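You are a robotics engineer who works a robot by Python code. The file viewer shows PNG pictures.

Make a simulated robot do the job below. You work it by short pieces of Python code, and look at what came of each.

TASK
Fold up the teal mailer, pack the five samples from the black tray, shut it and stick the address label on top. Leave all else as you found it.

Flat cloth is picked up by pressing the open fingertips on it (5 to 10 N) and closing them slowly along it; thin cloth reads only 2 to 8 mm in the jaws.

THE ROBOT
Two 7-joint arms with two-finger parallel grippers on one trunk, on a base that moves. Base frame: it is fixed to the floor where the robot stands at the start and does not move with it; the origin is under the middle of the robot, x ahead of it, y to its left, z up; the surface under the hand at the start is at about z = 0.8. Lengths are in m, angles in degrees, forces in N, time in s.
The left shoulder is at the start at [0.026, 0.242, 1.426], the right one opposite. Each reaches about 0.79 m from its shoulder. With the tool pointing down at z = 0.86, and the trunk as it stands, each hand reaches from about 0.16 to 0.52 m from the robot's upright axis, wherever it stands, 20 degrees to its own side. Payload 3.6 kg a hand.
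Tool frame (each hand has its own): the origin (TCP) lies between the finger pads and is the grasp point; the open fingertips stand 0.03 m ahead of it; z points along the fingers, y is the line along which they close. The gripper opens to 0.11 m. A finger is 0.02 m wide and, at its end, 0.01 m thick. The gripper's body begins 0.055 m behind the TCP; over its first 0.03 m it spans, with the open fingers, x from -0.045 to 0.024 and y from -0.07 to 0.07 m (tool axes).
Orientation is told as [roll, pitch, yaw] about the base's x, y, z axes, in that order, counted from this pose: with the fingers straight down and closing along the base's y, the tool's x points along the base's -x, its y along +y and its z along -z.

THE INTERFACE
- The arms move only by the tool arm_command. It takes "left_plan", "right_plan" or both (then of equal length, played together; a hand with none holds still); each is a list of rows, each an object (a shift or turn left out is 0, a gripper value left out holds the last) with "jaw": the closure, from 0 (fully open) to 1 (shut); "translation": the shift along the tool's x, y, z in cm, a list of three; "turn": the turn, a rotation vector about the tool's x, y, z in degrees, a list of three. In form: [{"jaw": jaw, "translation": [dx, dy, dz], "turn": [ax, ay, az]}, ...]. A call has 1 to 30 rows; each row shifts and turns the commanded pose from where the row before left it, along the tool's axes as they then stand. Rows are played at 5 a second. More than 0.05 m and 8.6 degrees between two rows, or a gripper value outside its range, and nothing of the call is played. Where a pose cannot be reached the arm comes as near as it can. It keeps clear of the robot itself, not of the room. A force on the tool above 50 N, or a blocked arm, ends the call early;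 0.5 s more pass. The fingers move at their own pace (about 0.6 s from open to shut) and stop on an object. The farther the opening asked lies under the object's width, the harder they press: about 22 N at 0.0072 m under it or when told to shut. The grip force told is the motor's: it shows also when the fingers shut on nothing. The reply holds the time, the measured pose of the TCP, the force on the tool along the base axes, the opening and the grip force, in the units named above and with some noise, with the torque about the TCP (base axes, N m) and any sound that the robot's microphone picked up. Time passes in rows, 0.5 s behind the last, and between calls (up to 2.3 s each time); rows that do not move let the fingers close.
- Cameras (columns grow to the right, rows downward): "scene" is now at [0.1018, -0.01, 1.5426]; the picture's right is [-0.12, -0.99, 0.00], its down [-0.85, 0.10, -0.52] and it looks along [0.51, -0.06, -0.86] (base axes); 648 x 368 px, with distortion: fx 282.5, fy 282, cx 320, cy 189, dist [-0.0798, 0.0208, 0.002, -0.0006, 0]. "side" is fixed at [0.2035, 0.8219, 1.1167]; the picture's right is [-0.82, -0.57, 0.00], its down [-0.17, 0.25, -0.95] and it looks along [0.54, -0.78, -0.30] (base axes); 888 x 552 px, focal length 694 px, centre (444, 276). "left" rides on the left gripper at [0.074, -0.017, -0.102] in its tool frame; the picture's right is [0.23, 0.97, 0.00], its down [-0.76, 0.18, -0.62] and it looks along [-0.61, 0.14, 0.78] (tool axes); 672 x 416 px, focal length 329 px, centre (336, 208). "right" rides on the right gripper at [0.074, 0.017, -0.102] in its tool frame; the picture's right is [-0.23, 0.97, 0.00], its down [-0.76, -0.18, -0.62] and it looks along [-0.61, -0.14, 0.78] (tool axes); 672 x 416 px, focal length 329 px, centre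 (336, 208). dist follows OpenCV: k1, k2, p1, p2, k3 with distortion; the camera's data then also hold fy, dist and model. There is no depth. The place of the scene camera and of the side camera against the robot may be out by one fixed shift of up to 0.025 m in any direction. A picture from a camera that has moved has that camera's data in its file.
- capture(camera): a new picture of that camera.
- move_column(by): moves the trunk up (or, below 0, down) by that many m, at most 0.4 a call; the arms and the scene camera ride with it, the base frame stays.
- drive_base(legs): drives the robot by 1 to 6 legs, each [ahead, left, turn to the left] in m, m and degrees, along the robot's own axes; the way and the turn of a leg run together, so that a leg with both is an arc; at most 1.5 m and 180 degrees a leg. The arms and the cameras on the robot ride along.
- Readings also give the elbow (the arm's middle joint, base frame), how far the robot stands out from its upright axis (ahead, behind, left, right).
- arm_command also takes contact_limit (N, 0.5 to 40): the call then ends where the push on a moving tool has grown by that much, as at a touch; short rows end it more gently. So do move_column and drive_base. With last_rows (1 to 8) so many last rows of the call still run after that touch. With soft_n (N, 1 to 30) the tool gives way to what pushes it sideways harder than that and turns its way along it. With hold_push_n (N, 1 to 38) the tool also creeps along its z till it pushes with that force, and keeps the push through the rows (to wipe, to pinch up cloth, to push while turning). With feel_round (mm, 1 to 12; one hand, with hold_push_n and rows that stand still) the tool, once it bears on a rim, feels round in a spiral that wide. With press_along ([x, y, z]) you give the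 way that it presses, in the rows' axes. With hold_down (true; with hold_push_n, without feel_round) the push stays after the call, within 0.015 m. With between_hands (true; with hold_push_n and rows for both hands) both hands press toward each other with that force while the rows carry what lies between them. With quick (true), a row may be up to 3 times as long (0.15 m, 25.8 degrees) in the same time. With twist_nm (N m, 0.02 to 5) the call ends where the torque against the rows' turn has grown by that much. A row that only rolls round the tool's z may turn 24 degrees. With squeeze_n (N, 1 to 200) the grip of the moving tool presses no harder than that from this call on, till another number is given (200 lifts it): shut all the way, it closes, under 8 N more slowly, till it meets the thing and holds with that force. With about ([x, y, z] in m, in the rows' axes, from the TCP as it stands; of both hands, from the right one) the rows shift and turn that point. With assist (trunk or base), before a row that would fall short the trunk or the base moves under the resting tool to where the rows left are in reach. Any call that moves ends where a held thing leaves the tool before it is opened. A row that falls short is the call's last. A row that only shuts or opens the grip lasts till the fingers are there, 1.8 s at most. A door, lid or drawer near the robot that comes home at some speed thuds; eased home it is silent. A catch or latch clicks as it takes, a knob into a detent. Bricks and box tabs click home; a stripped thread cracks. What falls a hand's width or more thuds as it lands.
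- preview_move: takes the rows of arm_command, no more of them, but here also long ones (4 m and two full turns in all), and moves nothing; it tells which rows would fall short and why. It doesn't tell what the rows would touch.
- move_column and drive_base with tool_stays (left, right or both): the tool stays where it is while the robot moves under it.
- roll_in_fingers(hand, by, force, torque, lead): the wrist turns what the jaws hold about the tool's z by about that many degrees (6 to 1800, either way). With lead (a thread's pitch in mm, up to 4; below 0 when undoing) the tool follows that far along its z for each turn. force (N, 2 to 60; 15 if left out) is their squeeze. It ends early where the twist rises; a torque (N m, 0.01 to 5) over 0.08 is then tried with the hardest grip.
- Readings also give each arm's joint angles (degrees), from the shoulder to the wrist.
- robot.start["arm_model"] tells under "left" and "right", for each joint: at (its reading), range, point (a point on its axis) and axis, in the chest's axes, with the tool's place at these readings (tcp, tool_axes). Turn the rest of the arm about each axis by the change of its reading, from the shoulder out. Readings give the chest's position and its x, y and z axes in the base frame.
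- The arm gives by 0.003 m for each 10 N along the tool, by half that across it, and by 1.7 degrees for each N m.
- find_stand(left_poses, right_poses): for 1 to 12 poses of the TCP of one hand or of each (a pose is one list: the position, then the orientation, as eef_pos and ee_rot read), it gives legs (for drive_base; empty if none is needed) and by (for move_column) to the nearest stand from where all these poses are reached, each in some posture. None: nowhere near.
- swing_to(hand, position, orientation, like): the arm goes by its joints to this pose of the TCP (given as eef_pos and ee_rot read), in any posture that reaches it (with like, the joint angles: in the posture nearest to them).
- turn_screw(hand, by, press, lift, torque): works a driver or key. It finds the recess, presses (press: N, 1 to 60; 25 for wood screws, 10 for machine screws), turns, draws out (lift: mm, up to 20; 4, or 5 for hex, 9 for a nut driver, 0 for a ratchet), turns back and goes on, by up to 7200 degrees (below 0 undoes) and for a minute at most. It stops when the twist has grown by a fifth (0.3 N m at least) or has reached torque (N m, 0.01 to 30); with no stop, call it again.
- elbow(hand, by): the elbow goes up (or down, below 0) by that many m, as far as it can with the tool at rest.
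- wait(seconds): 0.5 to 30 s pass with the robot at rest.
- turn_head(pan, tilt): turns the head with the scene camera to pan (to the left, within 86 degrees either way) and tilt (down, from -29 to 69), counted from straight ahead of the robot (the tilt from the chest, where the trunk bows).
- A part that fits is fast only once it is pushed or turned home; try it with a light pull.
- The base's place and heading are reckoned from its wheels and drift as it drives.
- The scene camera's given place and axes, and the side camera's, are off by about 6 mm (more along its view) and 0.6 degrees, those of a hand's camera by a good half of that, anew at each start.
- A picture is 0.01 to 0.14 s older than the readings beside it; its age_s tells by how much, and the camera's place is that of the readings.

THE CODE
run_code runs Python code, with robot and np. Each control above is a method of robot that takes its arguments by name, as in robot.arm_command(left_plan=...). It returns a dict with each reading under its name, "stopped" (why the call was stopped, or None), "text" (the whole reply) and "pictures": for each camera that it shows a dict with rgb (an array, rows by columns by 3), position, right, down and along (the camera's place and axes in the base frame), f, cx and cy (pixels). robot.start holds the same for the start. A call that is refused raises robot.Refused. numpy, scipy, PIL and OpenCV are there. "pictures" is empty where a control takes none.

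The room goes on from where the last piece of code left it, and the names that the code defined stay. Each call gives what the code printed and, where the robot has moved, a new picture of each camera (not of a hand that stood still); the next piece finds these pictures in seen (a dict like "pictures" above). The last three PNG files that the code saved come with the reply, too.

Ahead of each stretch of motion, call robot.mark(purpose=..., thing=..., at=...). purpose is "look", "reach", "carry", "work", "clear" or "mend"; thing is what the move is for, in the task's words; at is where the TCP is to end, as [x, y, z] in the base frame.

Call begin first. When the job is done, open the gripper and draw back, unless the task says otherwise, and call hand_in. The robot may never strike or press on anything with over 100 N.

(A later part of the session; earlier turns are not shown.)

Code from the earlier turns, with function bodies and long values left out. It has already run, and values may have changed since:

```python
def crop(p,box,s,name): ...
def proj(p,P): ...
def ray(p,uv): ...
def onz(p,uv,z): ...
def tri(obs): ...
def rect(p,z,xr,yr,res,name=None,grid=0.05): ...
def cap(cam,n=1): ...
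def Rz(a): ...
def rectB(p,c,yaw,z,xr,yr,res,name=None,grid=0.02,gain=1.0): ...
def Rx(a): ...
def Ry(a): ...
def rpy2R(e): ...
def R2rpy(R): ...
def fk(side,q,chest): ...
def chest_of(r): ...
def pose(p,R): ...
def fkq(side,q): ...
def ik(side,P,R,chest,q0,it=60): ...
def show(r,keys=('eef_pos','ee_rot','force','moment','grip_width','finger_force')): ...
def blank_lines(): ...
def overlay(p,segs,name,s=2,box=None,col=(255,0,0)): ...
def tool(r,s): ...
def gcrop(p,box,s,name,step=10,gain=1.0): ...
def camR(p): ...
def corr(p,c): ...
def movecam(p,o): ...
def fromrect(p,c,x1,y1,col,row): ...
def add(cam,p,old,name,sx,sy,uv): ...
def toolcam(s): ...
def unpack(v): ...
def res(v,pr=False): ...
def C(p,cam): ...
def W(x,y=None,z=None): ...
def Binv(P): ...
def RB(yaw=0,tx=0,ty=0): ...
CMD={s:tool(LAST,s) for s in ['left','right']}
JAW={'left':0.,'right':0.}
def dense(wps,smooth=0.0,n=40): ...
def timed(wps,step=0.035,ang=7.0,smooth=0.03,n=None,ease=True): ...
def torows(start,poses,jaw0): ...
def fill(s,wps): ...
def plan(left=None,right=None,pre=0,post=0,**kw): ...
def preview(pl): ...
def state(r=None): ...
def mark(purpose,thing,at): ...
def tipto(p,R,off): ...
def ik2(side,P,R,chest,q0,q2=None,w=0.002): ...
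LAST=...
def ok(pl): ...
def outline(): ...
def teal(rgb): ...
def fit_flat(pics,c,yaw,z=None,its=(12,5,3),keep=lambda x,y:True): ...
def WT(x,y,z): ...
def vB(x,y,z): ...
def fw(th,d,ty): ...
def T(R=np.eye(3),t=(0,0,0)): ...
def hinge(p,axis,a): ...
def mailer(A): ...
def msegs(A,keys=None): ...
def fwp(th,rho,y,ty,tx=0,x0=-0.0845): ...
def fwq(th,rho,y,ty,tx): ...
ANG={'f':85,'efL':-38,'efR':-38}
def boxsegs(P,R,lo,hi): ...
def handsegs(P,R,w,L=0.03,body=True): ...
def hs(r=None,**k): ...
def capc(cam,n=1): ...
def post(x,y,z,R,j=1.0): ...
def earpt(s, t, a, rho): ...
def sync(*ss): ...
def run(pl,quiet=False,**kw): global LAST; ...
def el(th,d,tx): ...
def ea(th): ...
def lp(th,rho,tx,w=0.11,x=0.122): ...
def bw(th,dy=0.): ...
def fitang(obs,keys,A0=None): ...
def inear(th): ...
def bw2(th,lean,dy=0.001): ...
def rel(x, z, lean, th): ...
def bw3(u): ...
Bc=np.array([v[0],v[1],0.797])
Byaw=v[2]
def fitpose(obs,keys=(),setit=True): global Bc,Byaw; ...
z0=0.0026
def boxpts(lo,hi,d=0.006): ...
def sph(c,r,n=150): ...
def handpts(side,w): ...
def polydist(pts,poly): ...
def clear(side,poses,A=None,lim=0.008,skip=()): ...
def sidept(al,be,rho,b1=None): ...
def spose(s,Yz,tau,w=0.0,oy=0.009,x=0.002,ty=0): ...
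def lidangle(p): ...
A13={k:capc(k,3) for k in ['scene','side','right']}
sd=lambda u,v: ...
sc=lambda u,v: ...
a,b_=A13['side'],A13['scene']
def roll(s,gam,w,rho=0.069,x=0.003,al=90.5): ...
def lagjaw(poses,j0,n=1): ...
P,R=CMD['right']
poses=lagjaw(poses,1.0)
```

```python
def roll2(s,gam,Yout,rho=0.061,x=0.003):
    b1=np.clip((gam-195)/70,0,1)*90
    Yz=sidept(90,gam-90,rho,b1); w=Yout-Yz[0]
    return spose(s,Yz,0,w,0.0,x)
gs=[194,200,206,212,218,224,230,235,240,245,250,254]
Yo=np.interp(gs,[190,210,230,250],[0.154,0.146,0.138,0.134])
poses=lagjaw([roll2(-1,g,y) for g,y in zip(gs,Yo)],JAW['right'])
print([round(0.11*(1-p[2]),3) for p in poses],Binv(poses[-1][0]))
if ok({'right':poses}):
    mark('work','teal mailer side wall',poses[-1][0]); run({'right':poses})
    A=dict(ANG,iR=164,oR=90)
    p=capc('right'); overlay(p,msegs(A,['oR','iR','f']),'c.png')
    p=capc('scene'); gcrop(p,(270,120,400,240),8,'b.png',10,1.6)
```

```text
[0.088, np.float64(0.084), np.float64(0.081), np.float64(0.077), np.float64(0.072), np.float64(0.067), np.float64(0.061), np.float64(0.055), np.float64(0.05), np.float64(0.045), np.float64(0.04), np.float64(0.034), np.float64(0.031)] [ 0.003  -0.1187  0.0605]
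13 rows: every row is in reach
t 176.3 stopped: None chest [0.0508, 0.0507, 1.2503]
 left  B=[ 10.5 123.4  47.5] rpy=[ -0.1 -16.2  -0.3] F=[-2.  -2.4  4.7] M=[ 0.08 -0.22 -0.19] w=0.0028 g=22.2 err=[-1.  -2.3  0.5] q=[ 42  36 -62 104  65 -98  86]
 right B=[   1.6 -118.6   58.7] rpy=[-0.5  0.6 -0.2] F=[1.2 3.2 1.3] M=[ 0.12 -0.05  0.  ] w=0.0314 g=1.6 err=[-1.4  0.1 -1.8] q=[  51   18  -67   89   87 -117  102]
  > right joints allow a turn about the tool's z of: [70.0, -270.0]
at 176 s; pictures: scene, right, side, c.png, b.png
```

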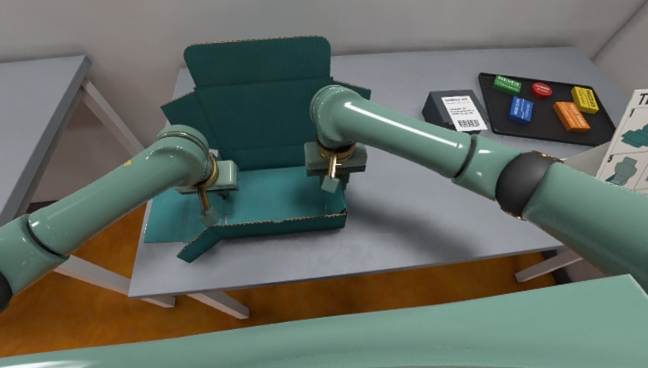

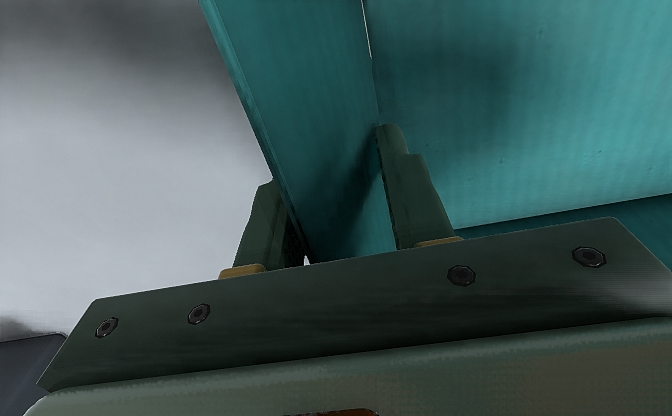

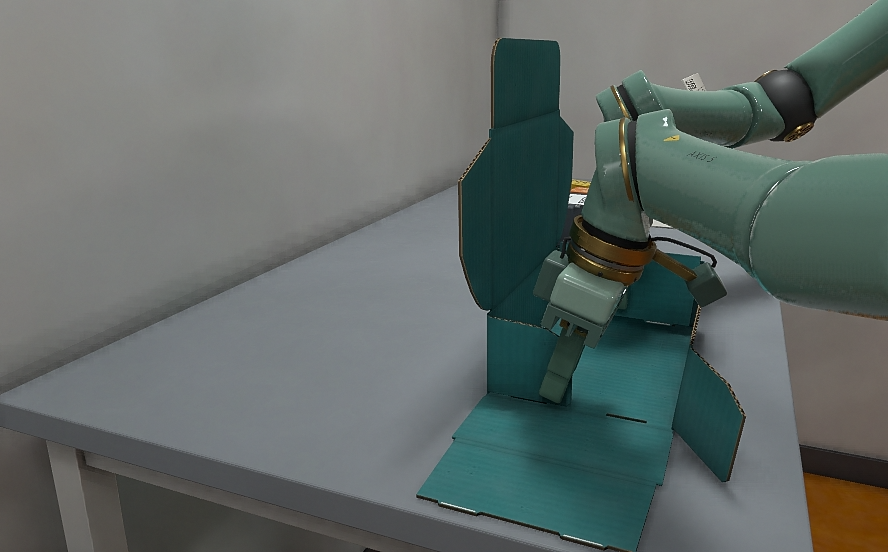

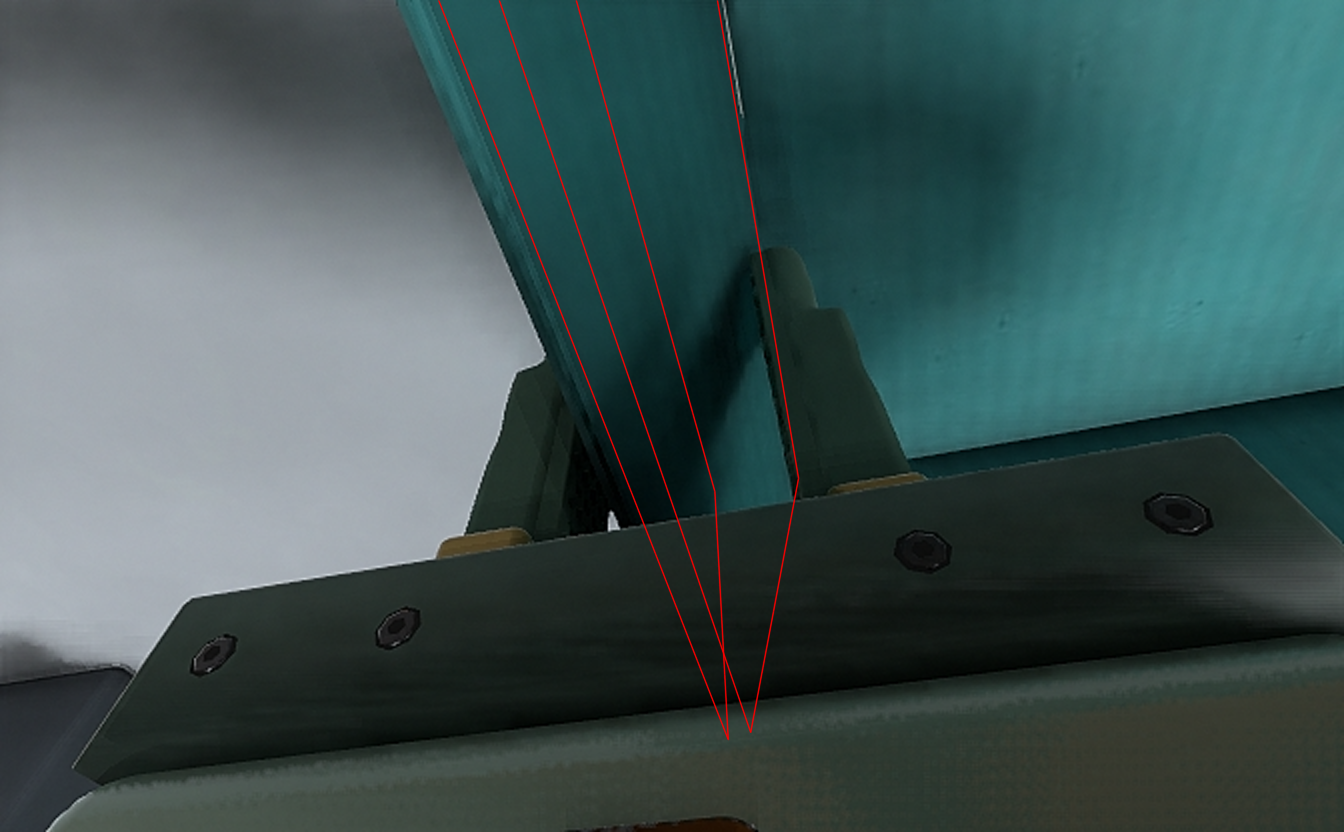

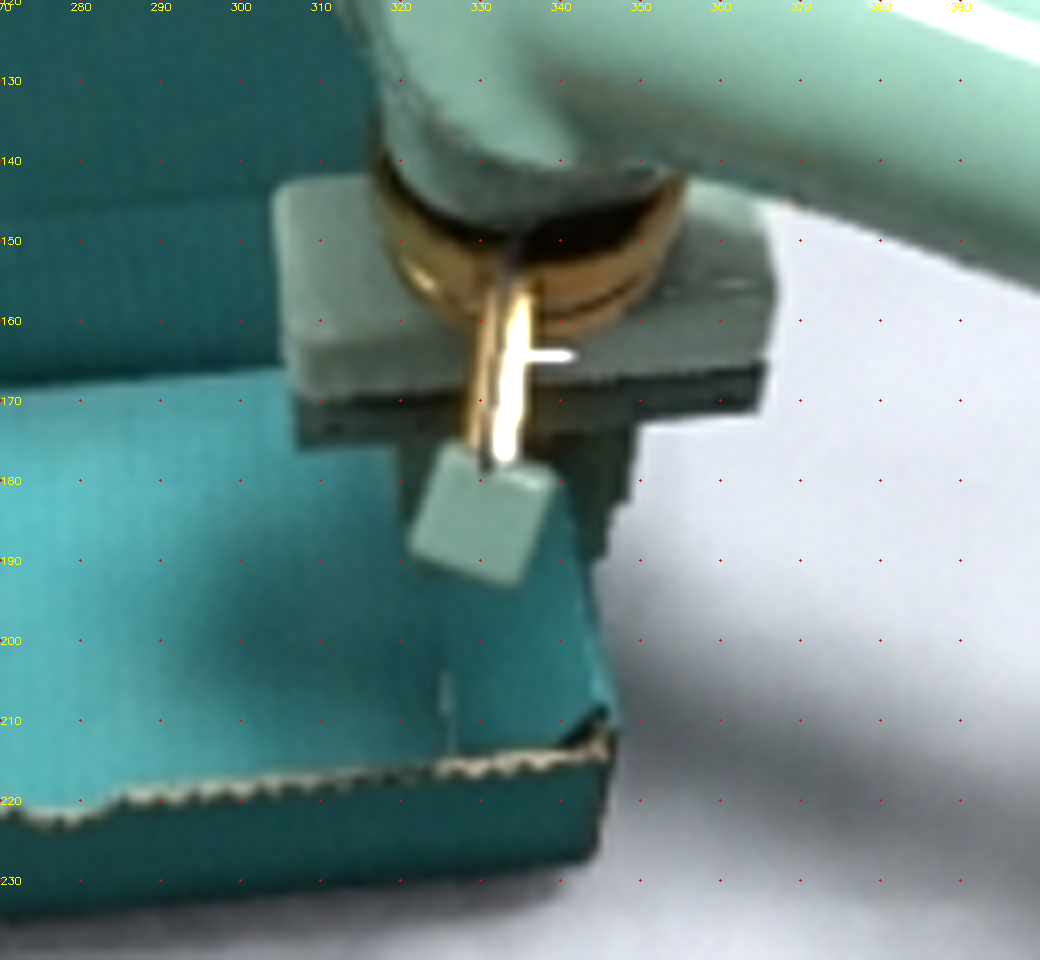

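```python
state()
```

```text
t 176.3 stopped: None chest [0.0508, 0.0507, 1.2503]
 left  B=[ 10.5 123.4  47.5] rpy=[ -0.1 -16.2  -0.3] F=[-2.  -2.4  4.7] M=[ 0.08 -0.22 -0.19] w=0.0028 g=22.2 err=[-1.  -2.3  0.5] q=[ 42  36 -62 104  65 -98  86]
 right B=[   1.6 -118.6   58.7] rpy=[-0.5  0.6 -0.2] F=[1.2 3.2 1.3] M=[ 0.12 -0.05  0.  ] w=0.0314 g=1.6 err=[-1.4  0.1 -1.8] q=[  51   18  -67   89   87 -117  102]
  > right joints allow a turn about the tool's z of: [70.0, -270.0]
at 176 s; pictures: none, as the robot has not moved
```

```python
ps=capc('scene',3); pr=capc('right',2); pd=capc('side',2); pl_=capc('left',2)
crop(ps,(120,60,480,300),3,'a.png') if False else None
gcrop(ps,(120,60,480,300),3,'a.png',step=20)
gcrop(pr,(0,0,672,416),2,'b.png',step=40)
gcrop(pd,(100,100,800,552),2,'c.png',step=40)
```

```text
at 176 s; pictures: a.png, b.png, c.png
```

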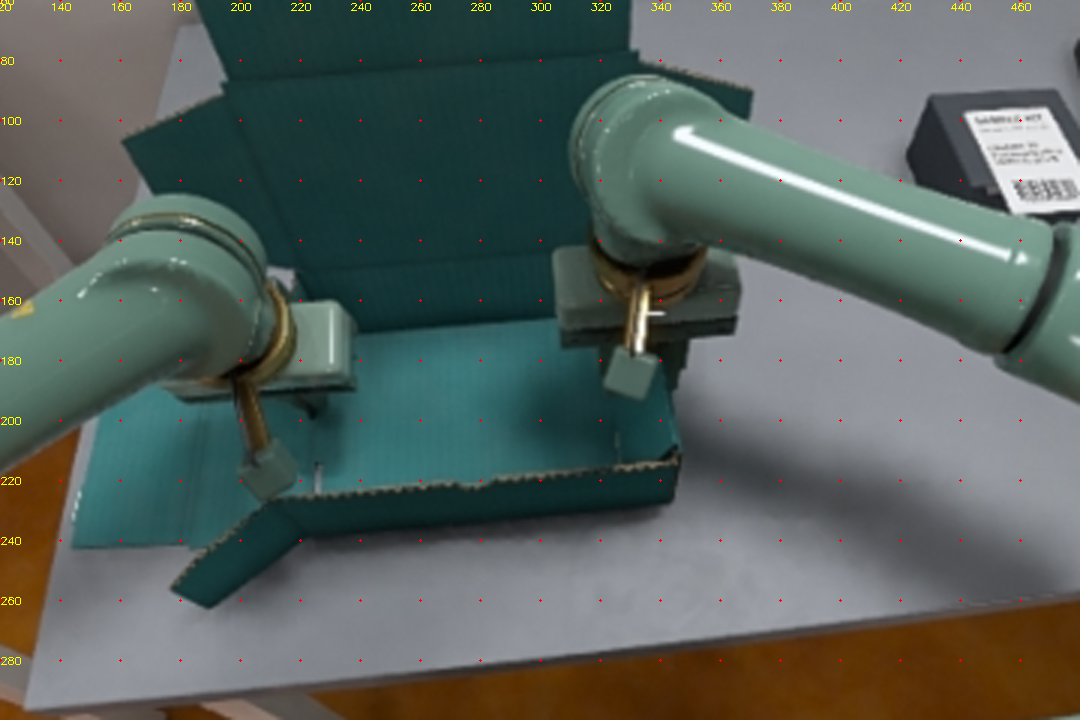

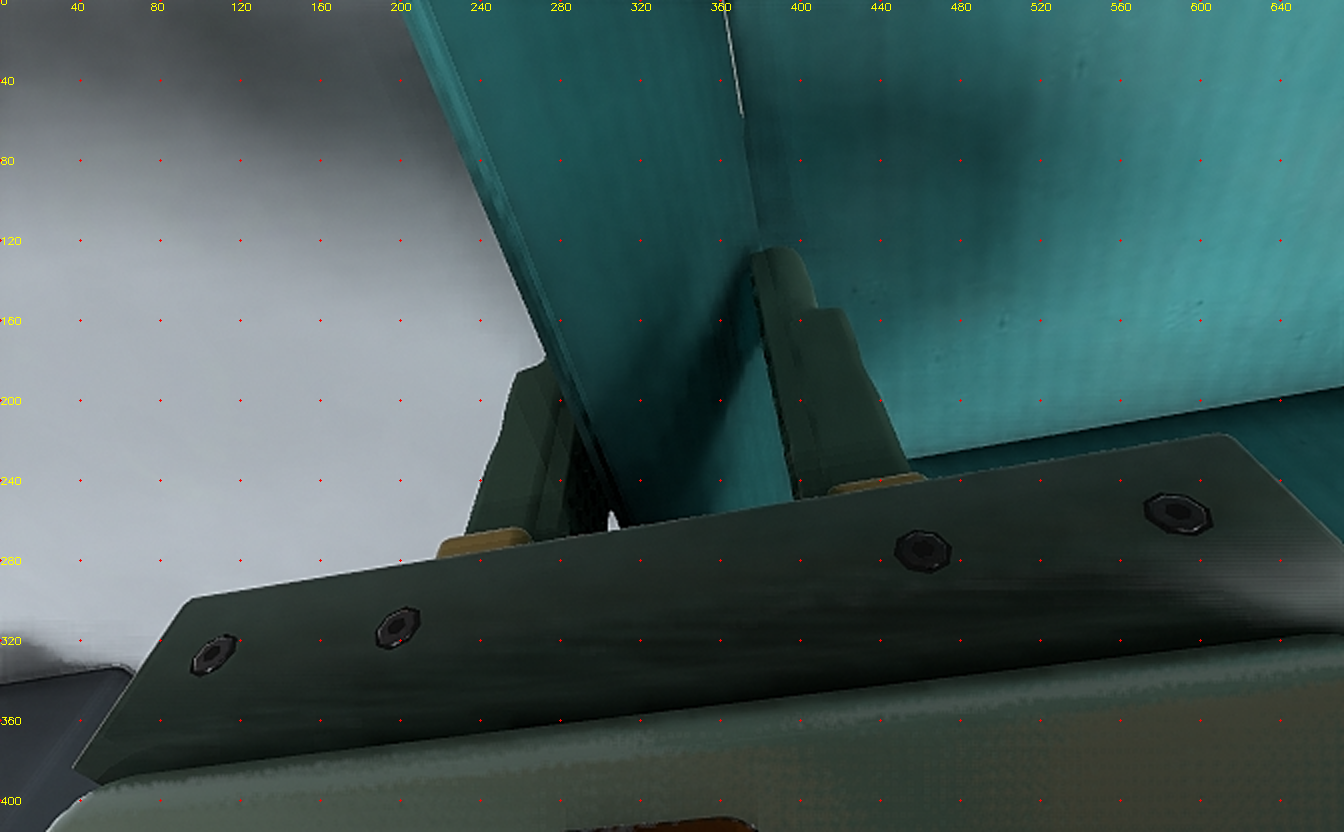

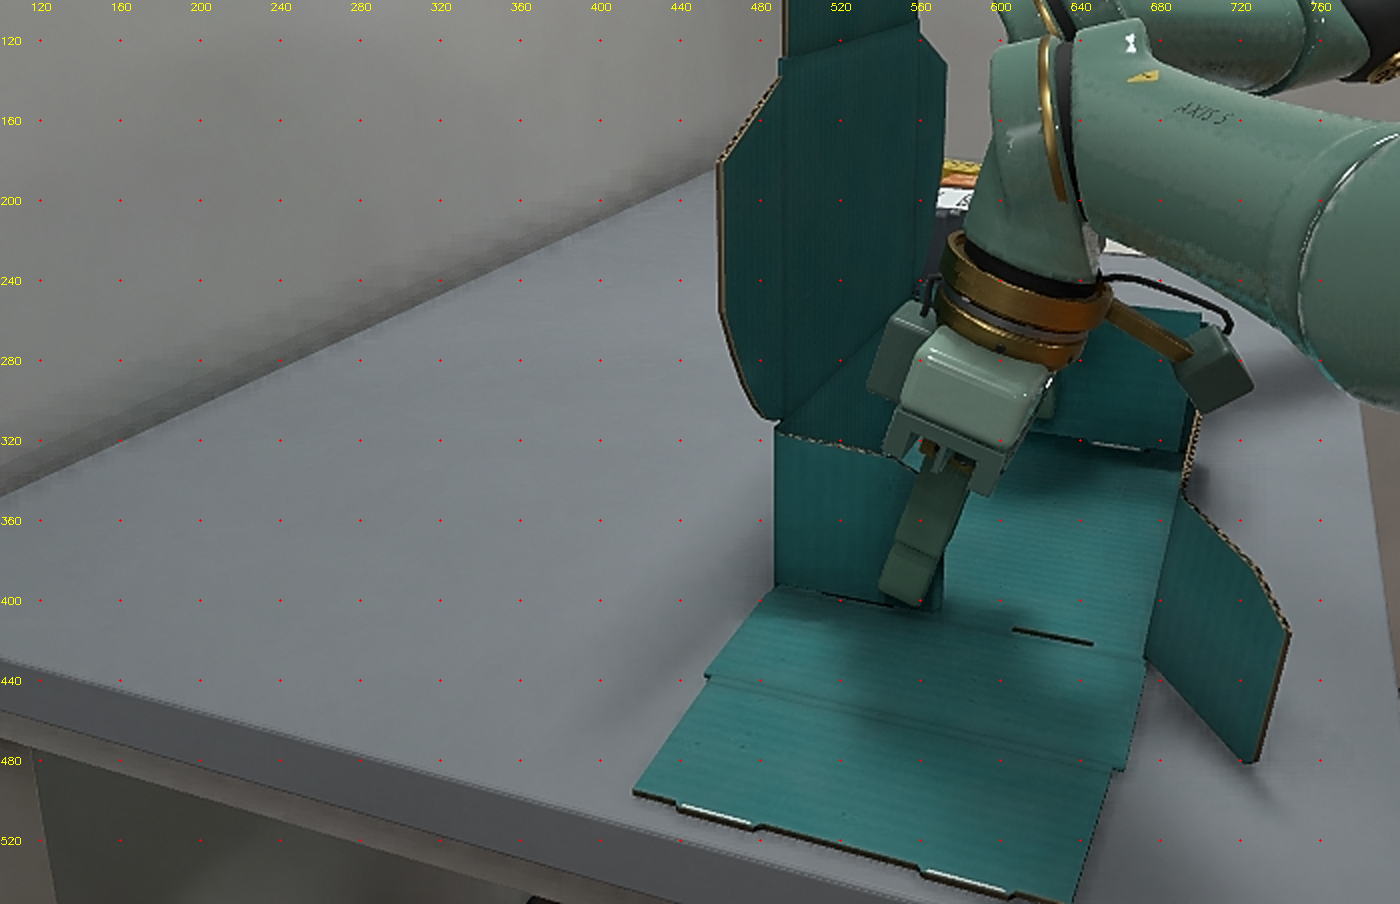

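```python
Bc_old,Byaw_old=Bc.copy(),Byaw
obs=[(pd,(0.0785,0.2951,0.0028),(416,495.5)),(pd,(0.0855,0.210,0.0028),(452,437.5)),(pd,(-0.0855,0.210,0.0028),(662.5,484)),
     (ps,(-0.0785,0.2951,0.0028),(143.6,241.9))]
fitpose(obs,setit=False)
ANG.update(oR=92,iR=160)
overlay(pd,msegs(ANG),'c.png',s=2,box=(380,100,800,552))
overlay(ps,msegs(ANG),'a.png',s=4,box=(120,120,400,290))
overlay(pr,msegs(ANG,['floor','oR','iR','b'])+[(W(-0.061,-0.1195,0.003),W(-0.028,-0.1195,0.003))],'b.png',s=2)
```

```text
pose [ 0.4379  0.1791 10.816 ] shift [ 0.0002 -0.0021] {} [ 0.5  0.   0.  -0.5 -0.8  0.3 -0.4  1.1]
at 176 s; pictures: c.png, a.png, b.png
```

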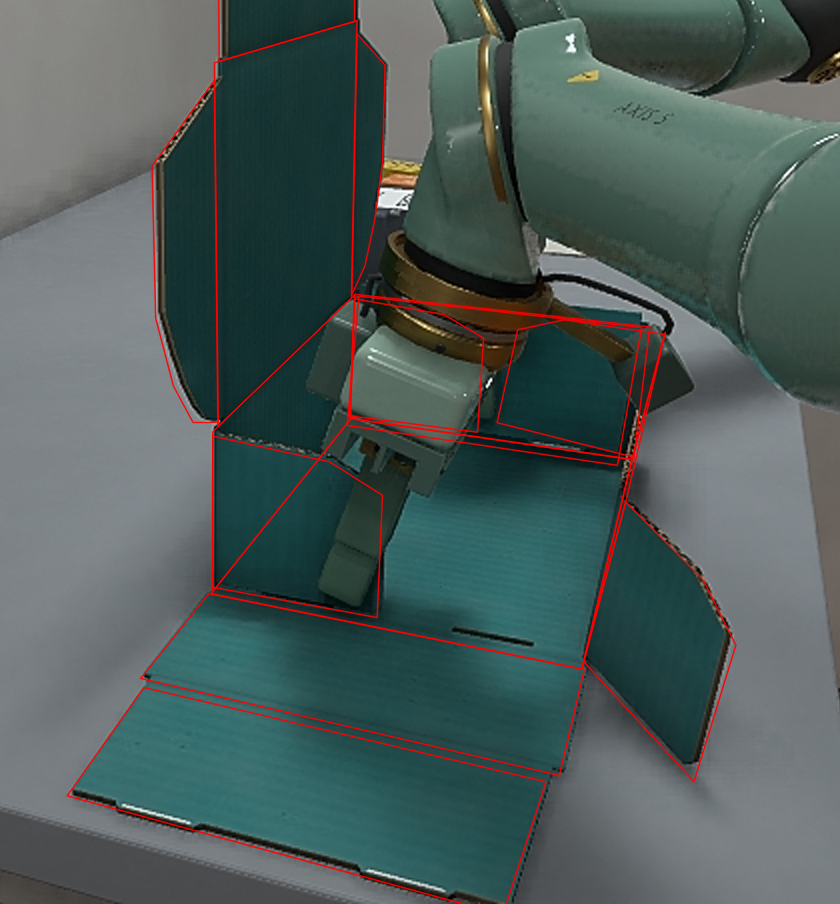

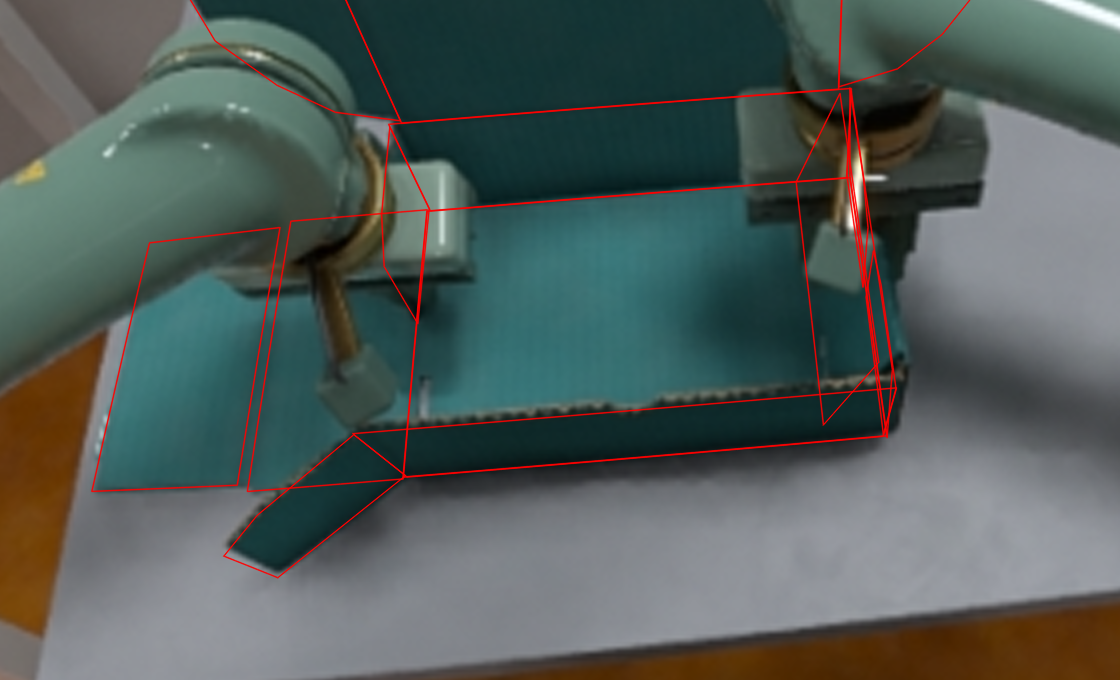

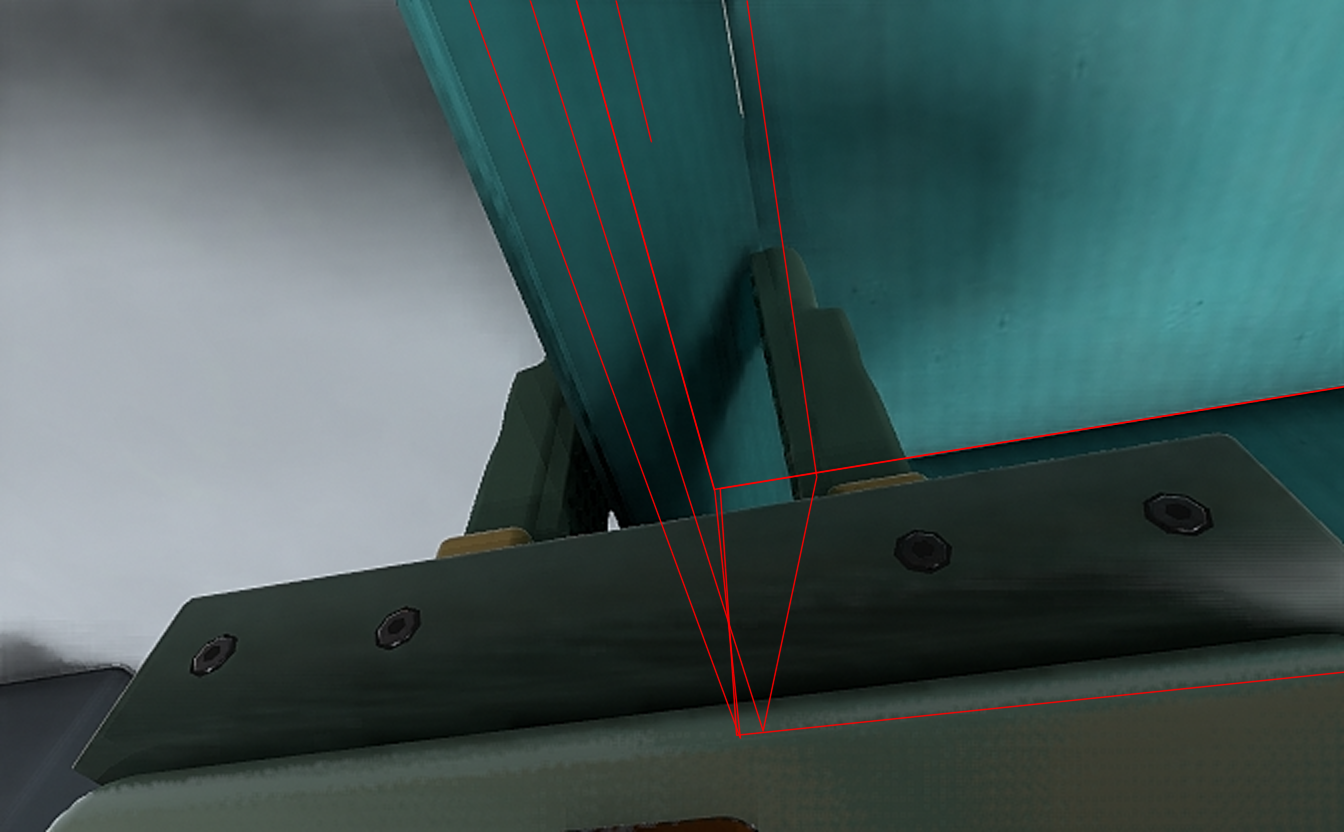

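```python
gcrop(pd,(620,230,740,350),8,'c.png',step=10,gain=1.8)
gcrop(ps,(305,185,365,240),16,'a.png',step=5,gain=1.8)
gcrop(pl_,(0,0,672,416),2,'b.png',step=40,gain=1.5)
```

```text
at 176 s; pictures: c.png, a.png, b.png
```

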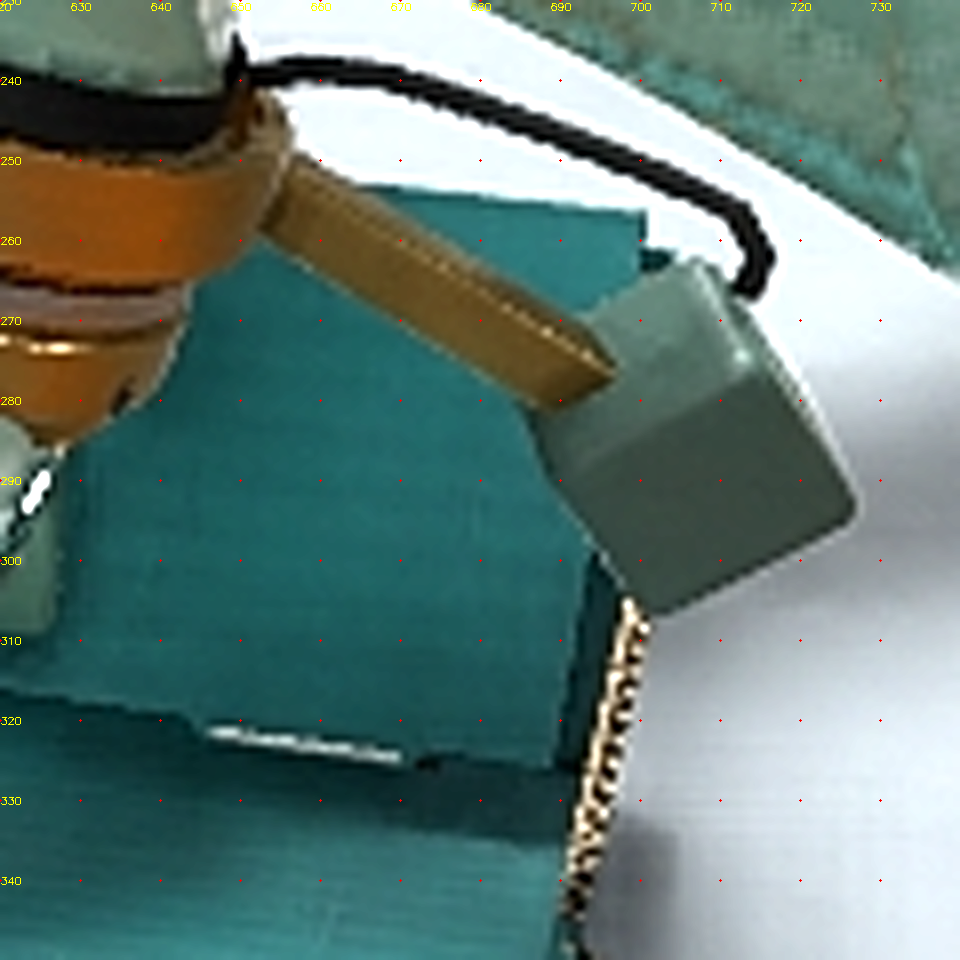

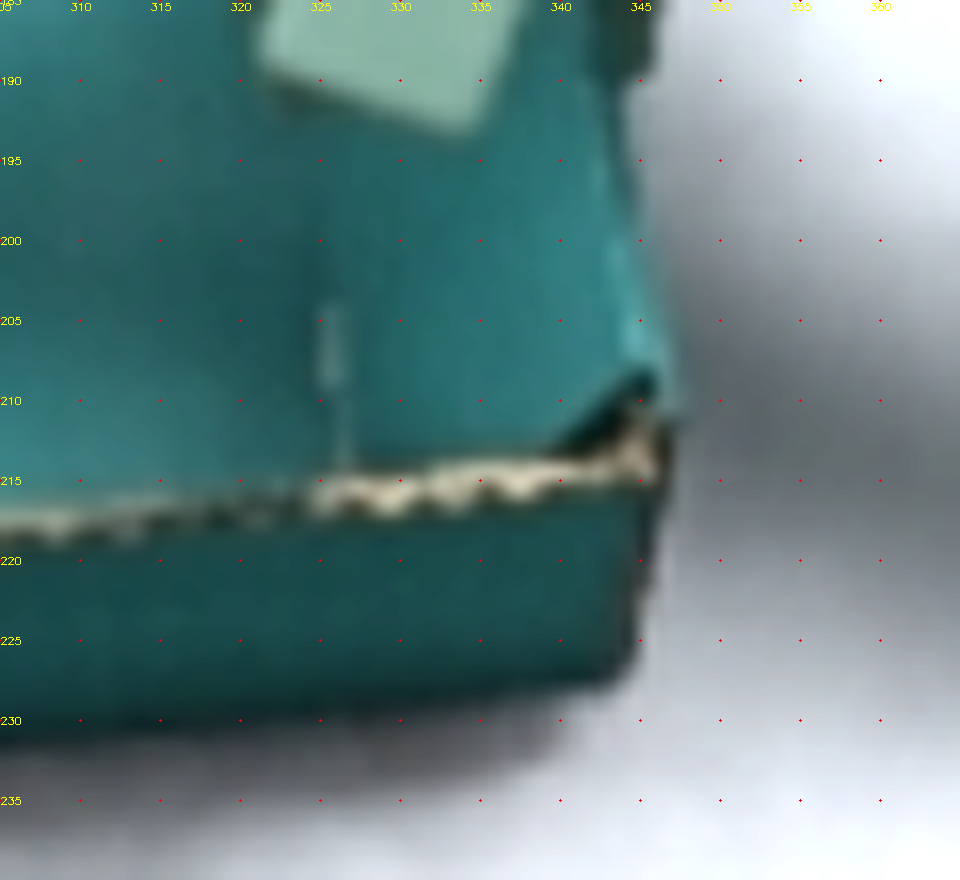

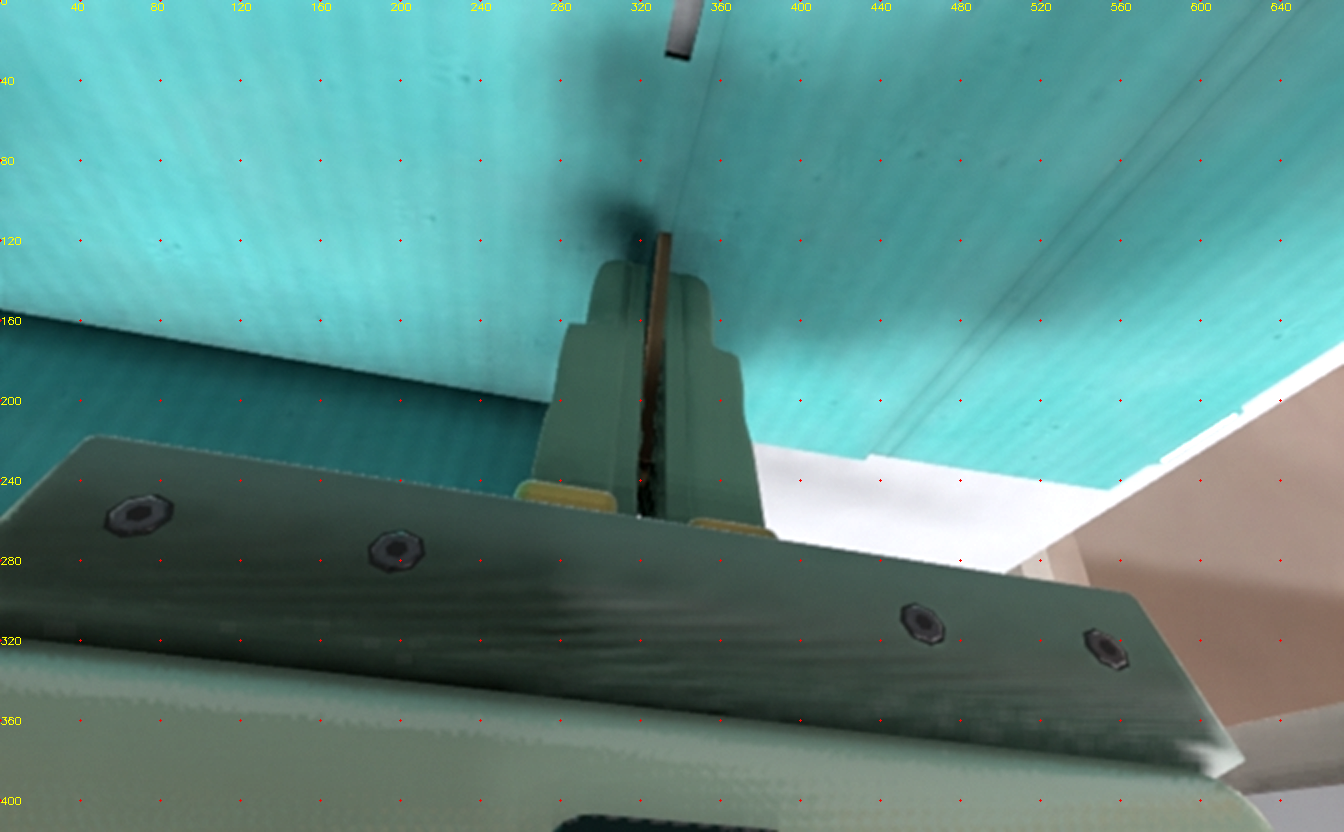

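```python
for o in ([(pd,(700,256)),(ps,(345.3,207.3))],[(pd,(704,261)),(ps,(347,211))],[(pd,(645.5,321)),(ps,(325.2,203.5)),(pr,(370.5,58.5))]):
    X,e=tri(o); print(np.round(Binv(X)*1000,1),e)
```

```text
[ -79.6 -130.1   90.2] [array([-0.1, -0.1]), array([0. , 0.1])]
[ -84.5 -133.1   83.9] [array([-0., -0.]), array([0., 0.])]
[-30.1 -98.9  14.3] [array([-0.1, -0.4]), array([0. , 0.7]), array([0.6, 2.8])]
at 176 s; pictures: none, as the robot has not moved
```

```python
Rv=RB(0,0,0)
ps_=[(W(0.002,y,z),Rv,1-w/0.11) for y,z,w in [(-0.1205,0.0595,0.026),(-0.123,0.058,0.020),(-0.1255,0.056,0.014),(-0.127,0.0535,0.008),(-0.127,0.051,0.0),(-0.127,0.049,0.0)]]
rows=lagjaw(ps_,JAW['right'],1)+[ps_[-1]]
mark('work','teal mailer: right inner wall, tabs into slots',ps_[-1][0])
r=run({'right':rows})
```

```text
t 178.0 stopped: None chest [0.0497, 0.0513, 1.2497]
 left  B=[ 10.5 122.9  46.2] rpy=[ -0.1 -16.2  -0.4] F=[ 1.3 -2.8  3.8] M=[ 0.08 -0.09 -0.2 ] w=0.0028 g=22.3 err=[-1.  -2.8 -0.8] q=[ 42  36 -62 104  65 -98  86]
 right B=[   2.1 -129.    52.9] rpy=[-0.3  0.5  0.1] F=[-2.  -3.7 16.8] M=[0.12 0.11 0.14] w=0.0089 g=22.3 err=[ 0.1 -2.   3.9] q=[  50   19  -66   90   86 -116  100]
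  > right joints allow a turn about the tool's z of: [70.0, -270.0]
at 178 s; pictures: scene, right, side
```

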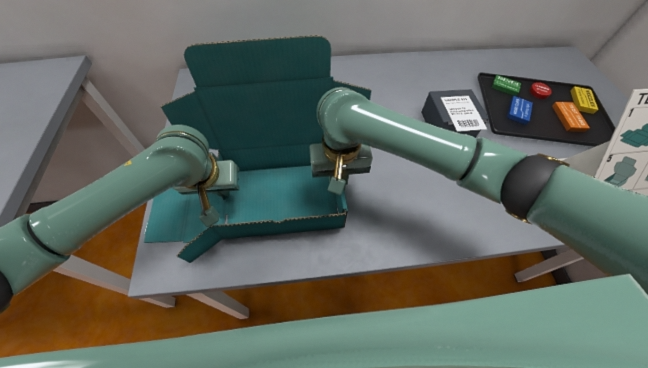

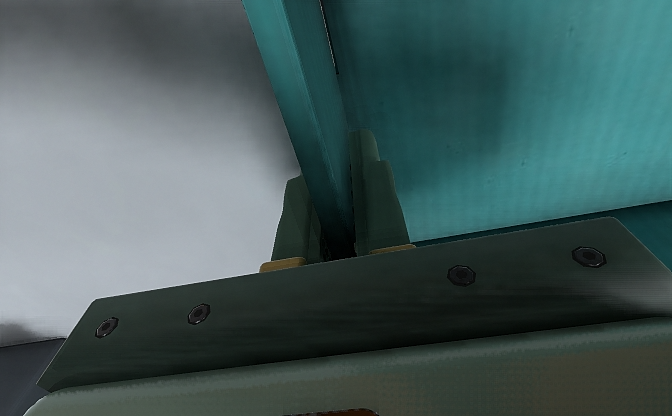

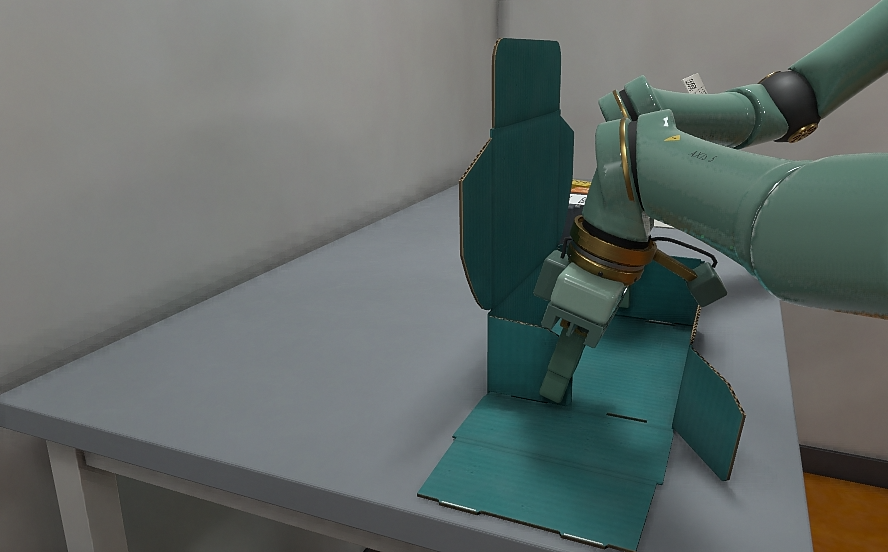

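```python
print(LAST['text'])
ps=capc('scene',3); pr=capc('right',3); pd=capc('side',3)
gcrop(pd,(620,230,740,350),8,'c.png',step=10,gain=1.8)
gcrop(ps,(305,185,365,240),16,'a.png',step=5,gain=1.8)
gcrop(pr,(230,0,430,200),5,'b.png',step=20,gain=2)
```

```text
time: 178.0
left_eef_pos: [0.4255, 0.3039, 0.8432]
left_ee_rot: [-0.1, -16.2, 10.0]
left_force: [1.8, -2.5, 3.8]
left_mean force: [1.26, -3.14, 3.95]
left_moment: [0.09, -0.07, -0.2]
left_grip_width: 0.0028
left_finger_force: 22.3
left_joint angles: [41.6, 35.5, -62.0, 103.6, 64.6, -98.1, 85.6]
left_elbow: [0.1511, 0.4849, 1.0367]
right_eef_pos: [0.4626, 0.0546, 0.8499]
right_ee_rot: [-0.3, 0.5, 10.5]
right_force: [-1.3, -4.0, 16.8]
right_mean force: [-2.5, -2.64, 16.12]
right_moment: [0.1, 0.13, 0.14]
right_grip_width: 0.0089
right_finger_force: 22.3
right_joint angles: [50.1, 19.2, -66.2, 89.8, 86.3, -115.6, 99.7]
right_elbow: [0.3517, -0.2101, 1.04]
right joints allow a turn about the tool's z of: [70.0, -270.0]
trunk travel left (down, up): [-0.361, 0.402]
robot x, y, heading: [0.017, 0.0456, 11.9]
stands out: [0.494, 0.303, 0.476, 0.392]
chest position: [0.0497, 0.0513, 1.2497]
chest axes: [[0.9742, 0.2037, -0.0967], [-0.2046, 0.9788, 0.0004], [0.0947, 0.0194, 0.9953]]
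head pan, tilt: [-6.8, 58.9]
at 178 s; pictures: c.png, a.png, b.png
```

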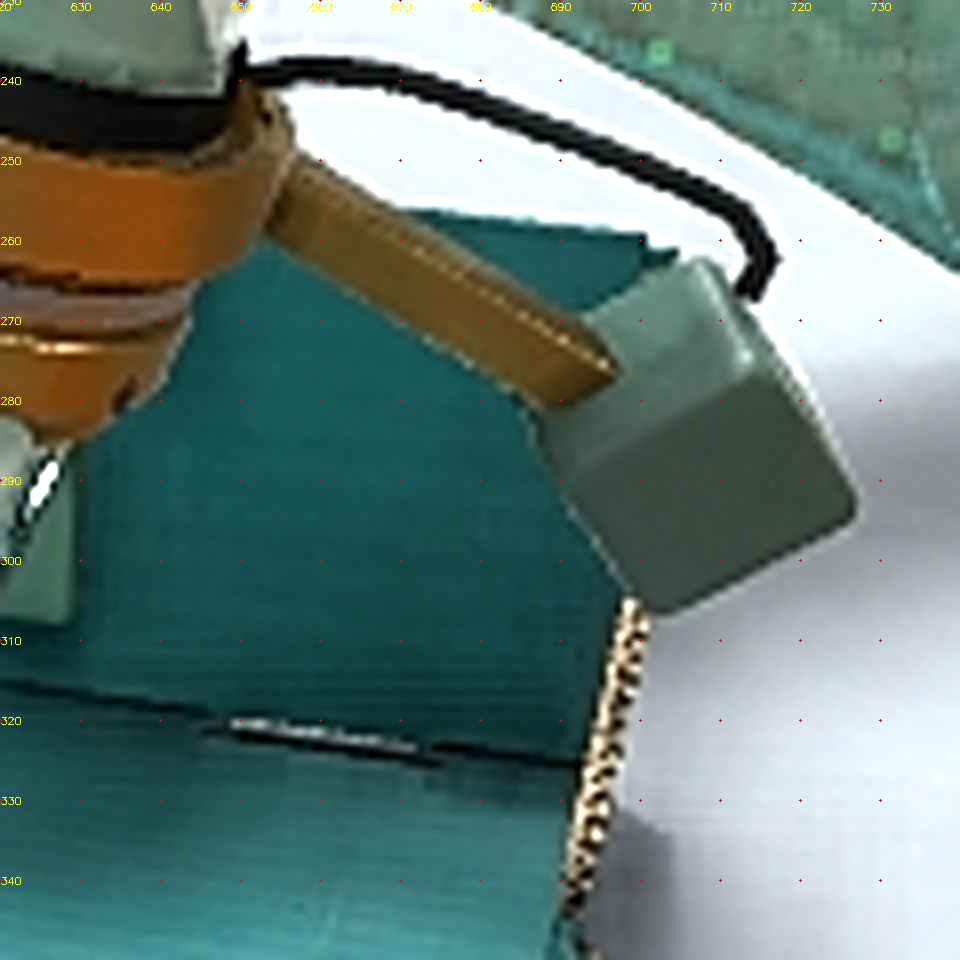

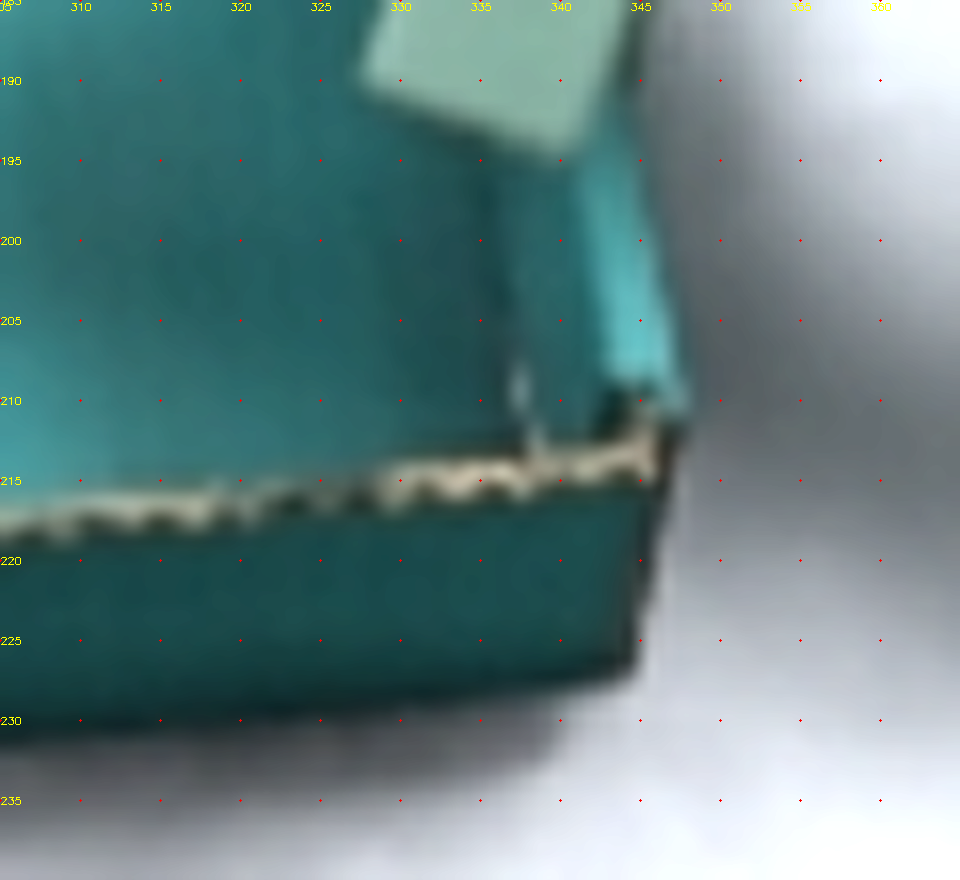

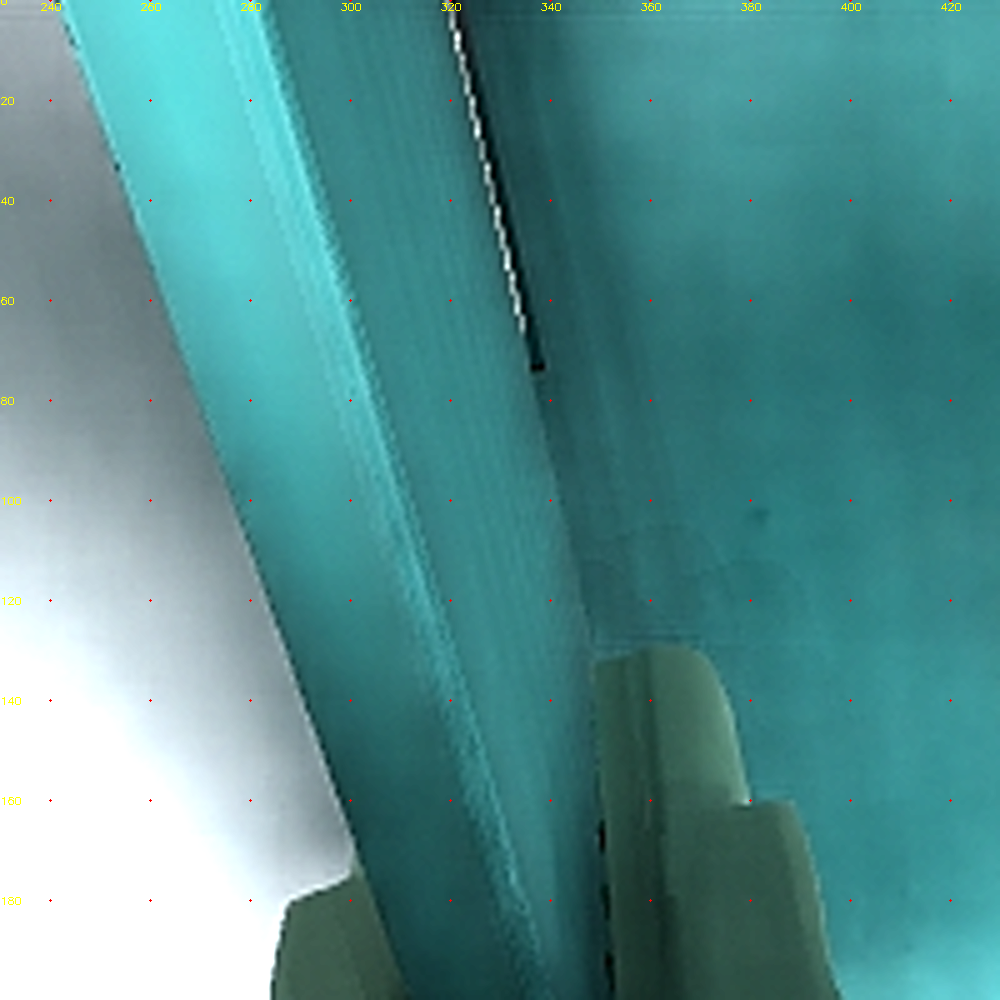

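```python
ANG.update(oR=90,iR=180)
yy=-0.1285
wps=[(W(0.002,yy,z),RB(0,0,-t),1.0) for z,t in [(0.050,3),(0.048,8),(0.046,13),(0.0435,17.5),(0.040,20),(0.037,20),(0.034,20),(0.032,20)]]
clear('right',wps,skip=('oR','iR','efR','ebR','floor'))
pl={'right':wps+[wps[-1]]*2}
if ok(pl):
    mark('work','teal mailer: press the right wall top down',wps[-1][0])
    r=run(pl,squeeze_n=7)
```

```text
5 [  13. -128.    6.] cam/f 7
6 [  13. -128.    3.] cam/f 4
7 [  13. -128.    1.] f+/table -1, f-/table -1, cam/f 2
10 rows: every row is in reach
t 180.4 stopped: None chest [0.0504, 0.0514, 1.2499]
 left  B=[ 11.2 123.5  45.7] rpy=[ -0.1 -16.2  -0.2] F=[ 2.3 -3.   3.7] M=[ 0.08 -0.06 -0.16] w=0.0028 g=21.9 err=[-0.3 -2.3 -1.3] q=[ 42  36 -62 104  65 -98  86]
 right B=[   1.2 -128.7   41. ] rpy=[ -0.2 -18.6   0.2] F=[ 1.  -0.4 26.9] M=[ 0.    0.89 -0.07] w=0.0098 g=6.8 err=[-0.8 -0.2  9. ] q=[  44   23  -70  100   59 -105  102]
  > right joints allow a turn about the tool's z of: [110.0, -310.0]
  > heard: click, click
at 180 s; pictures: scene, right, side
```

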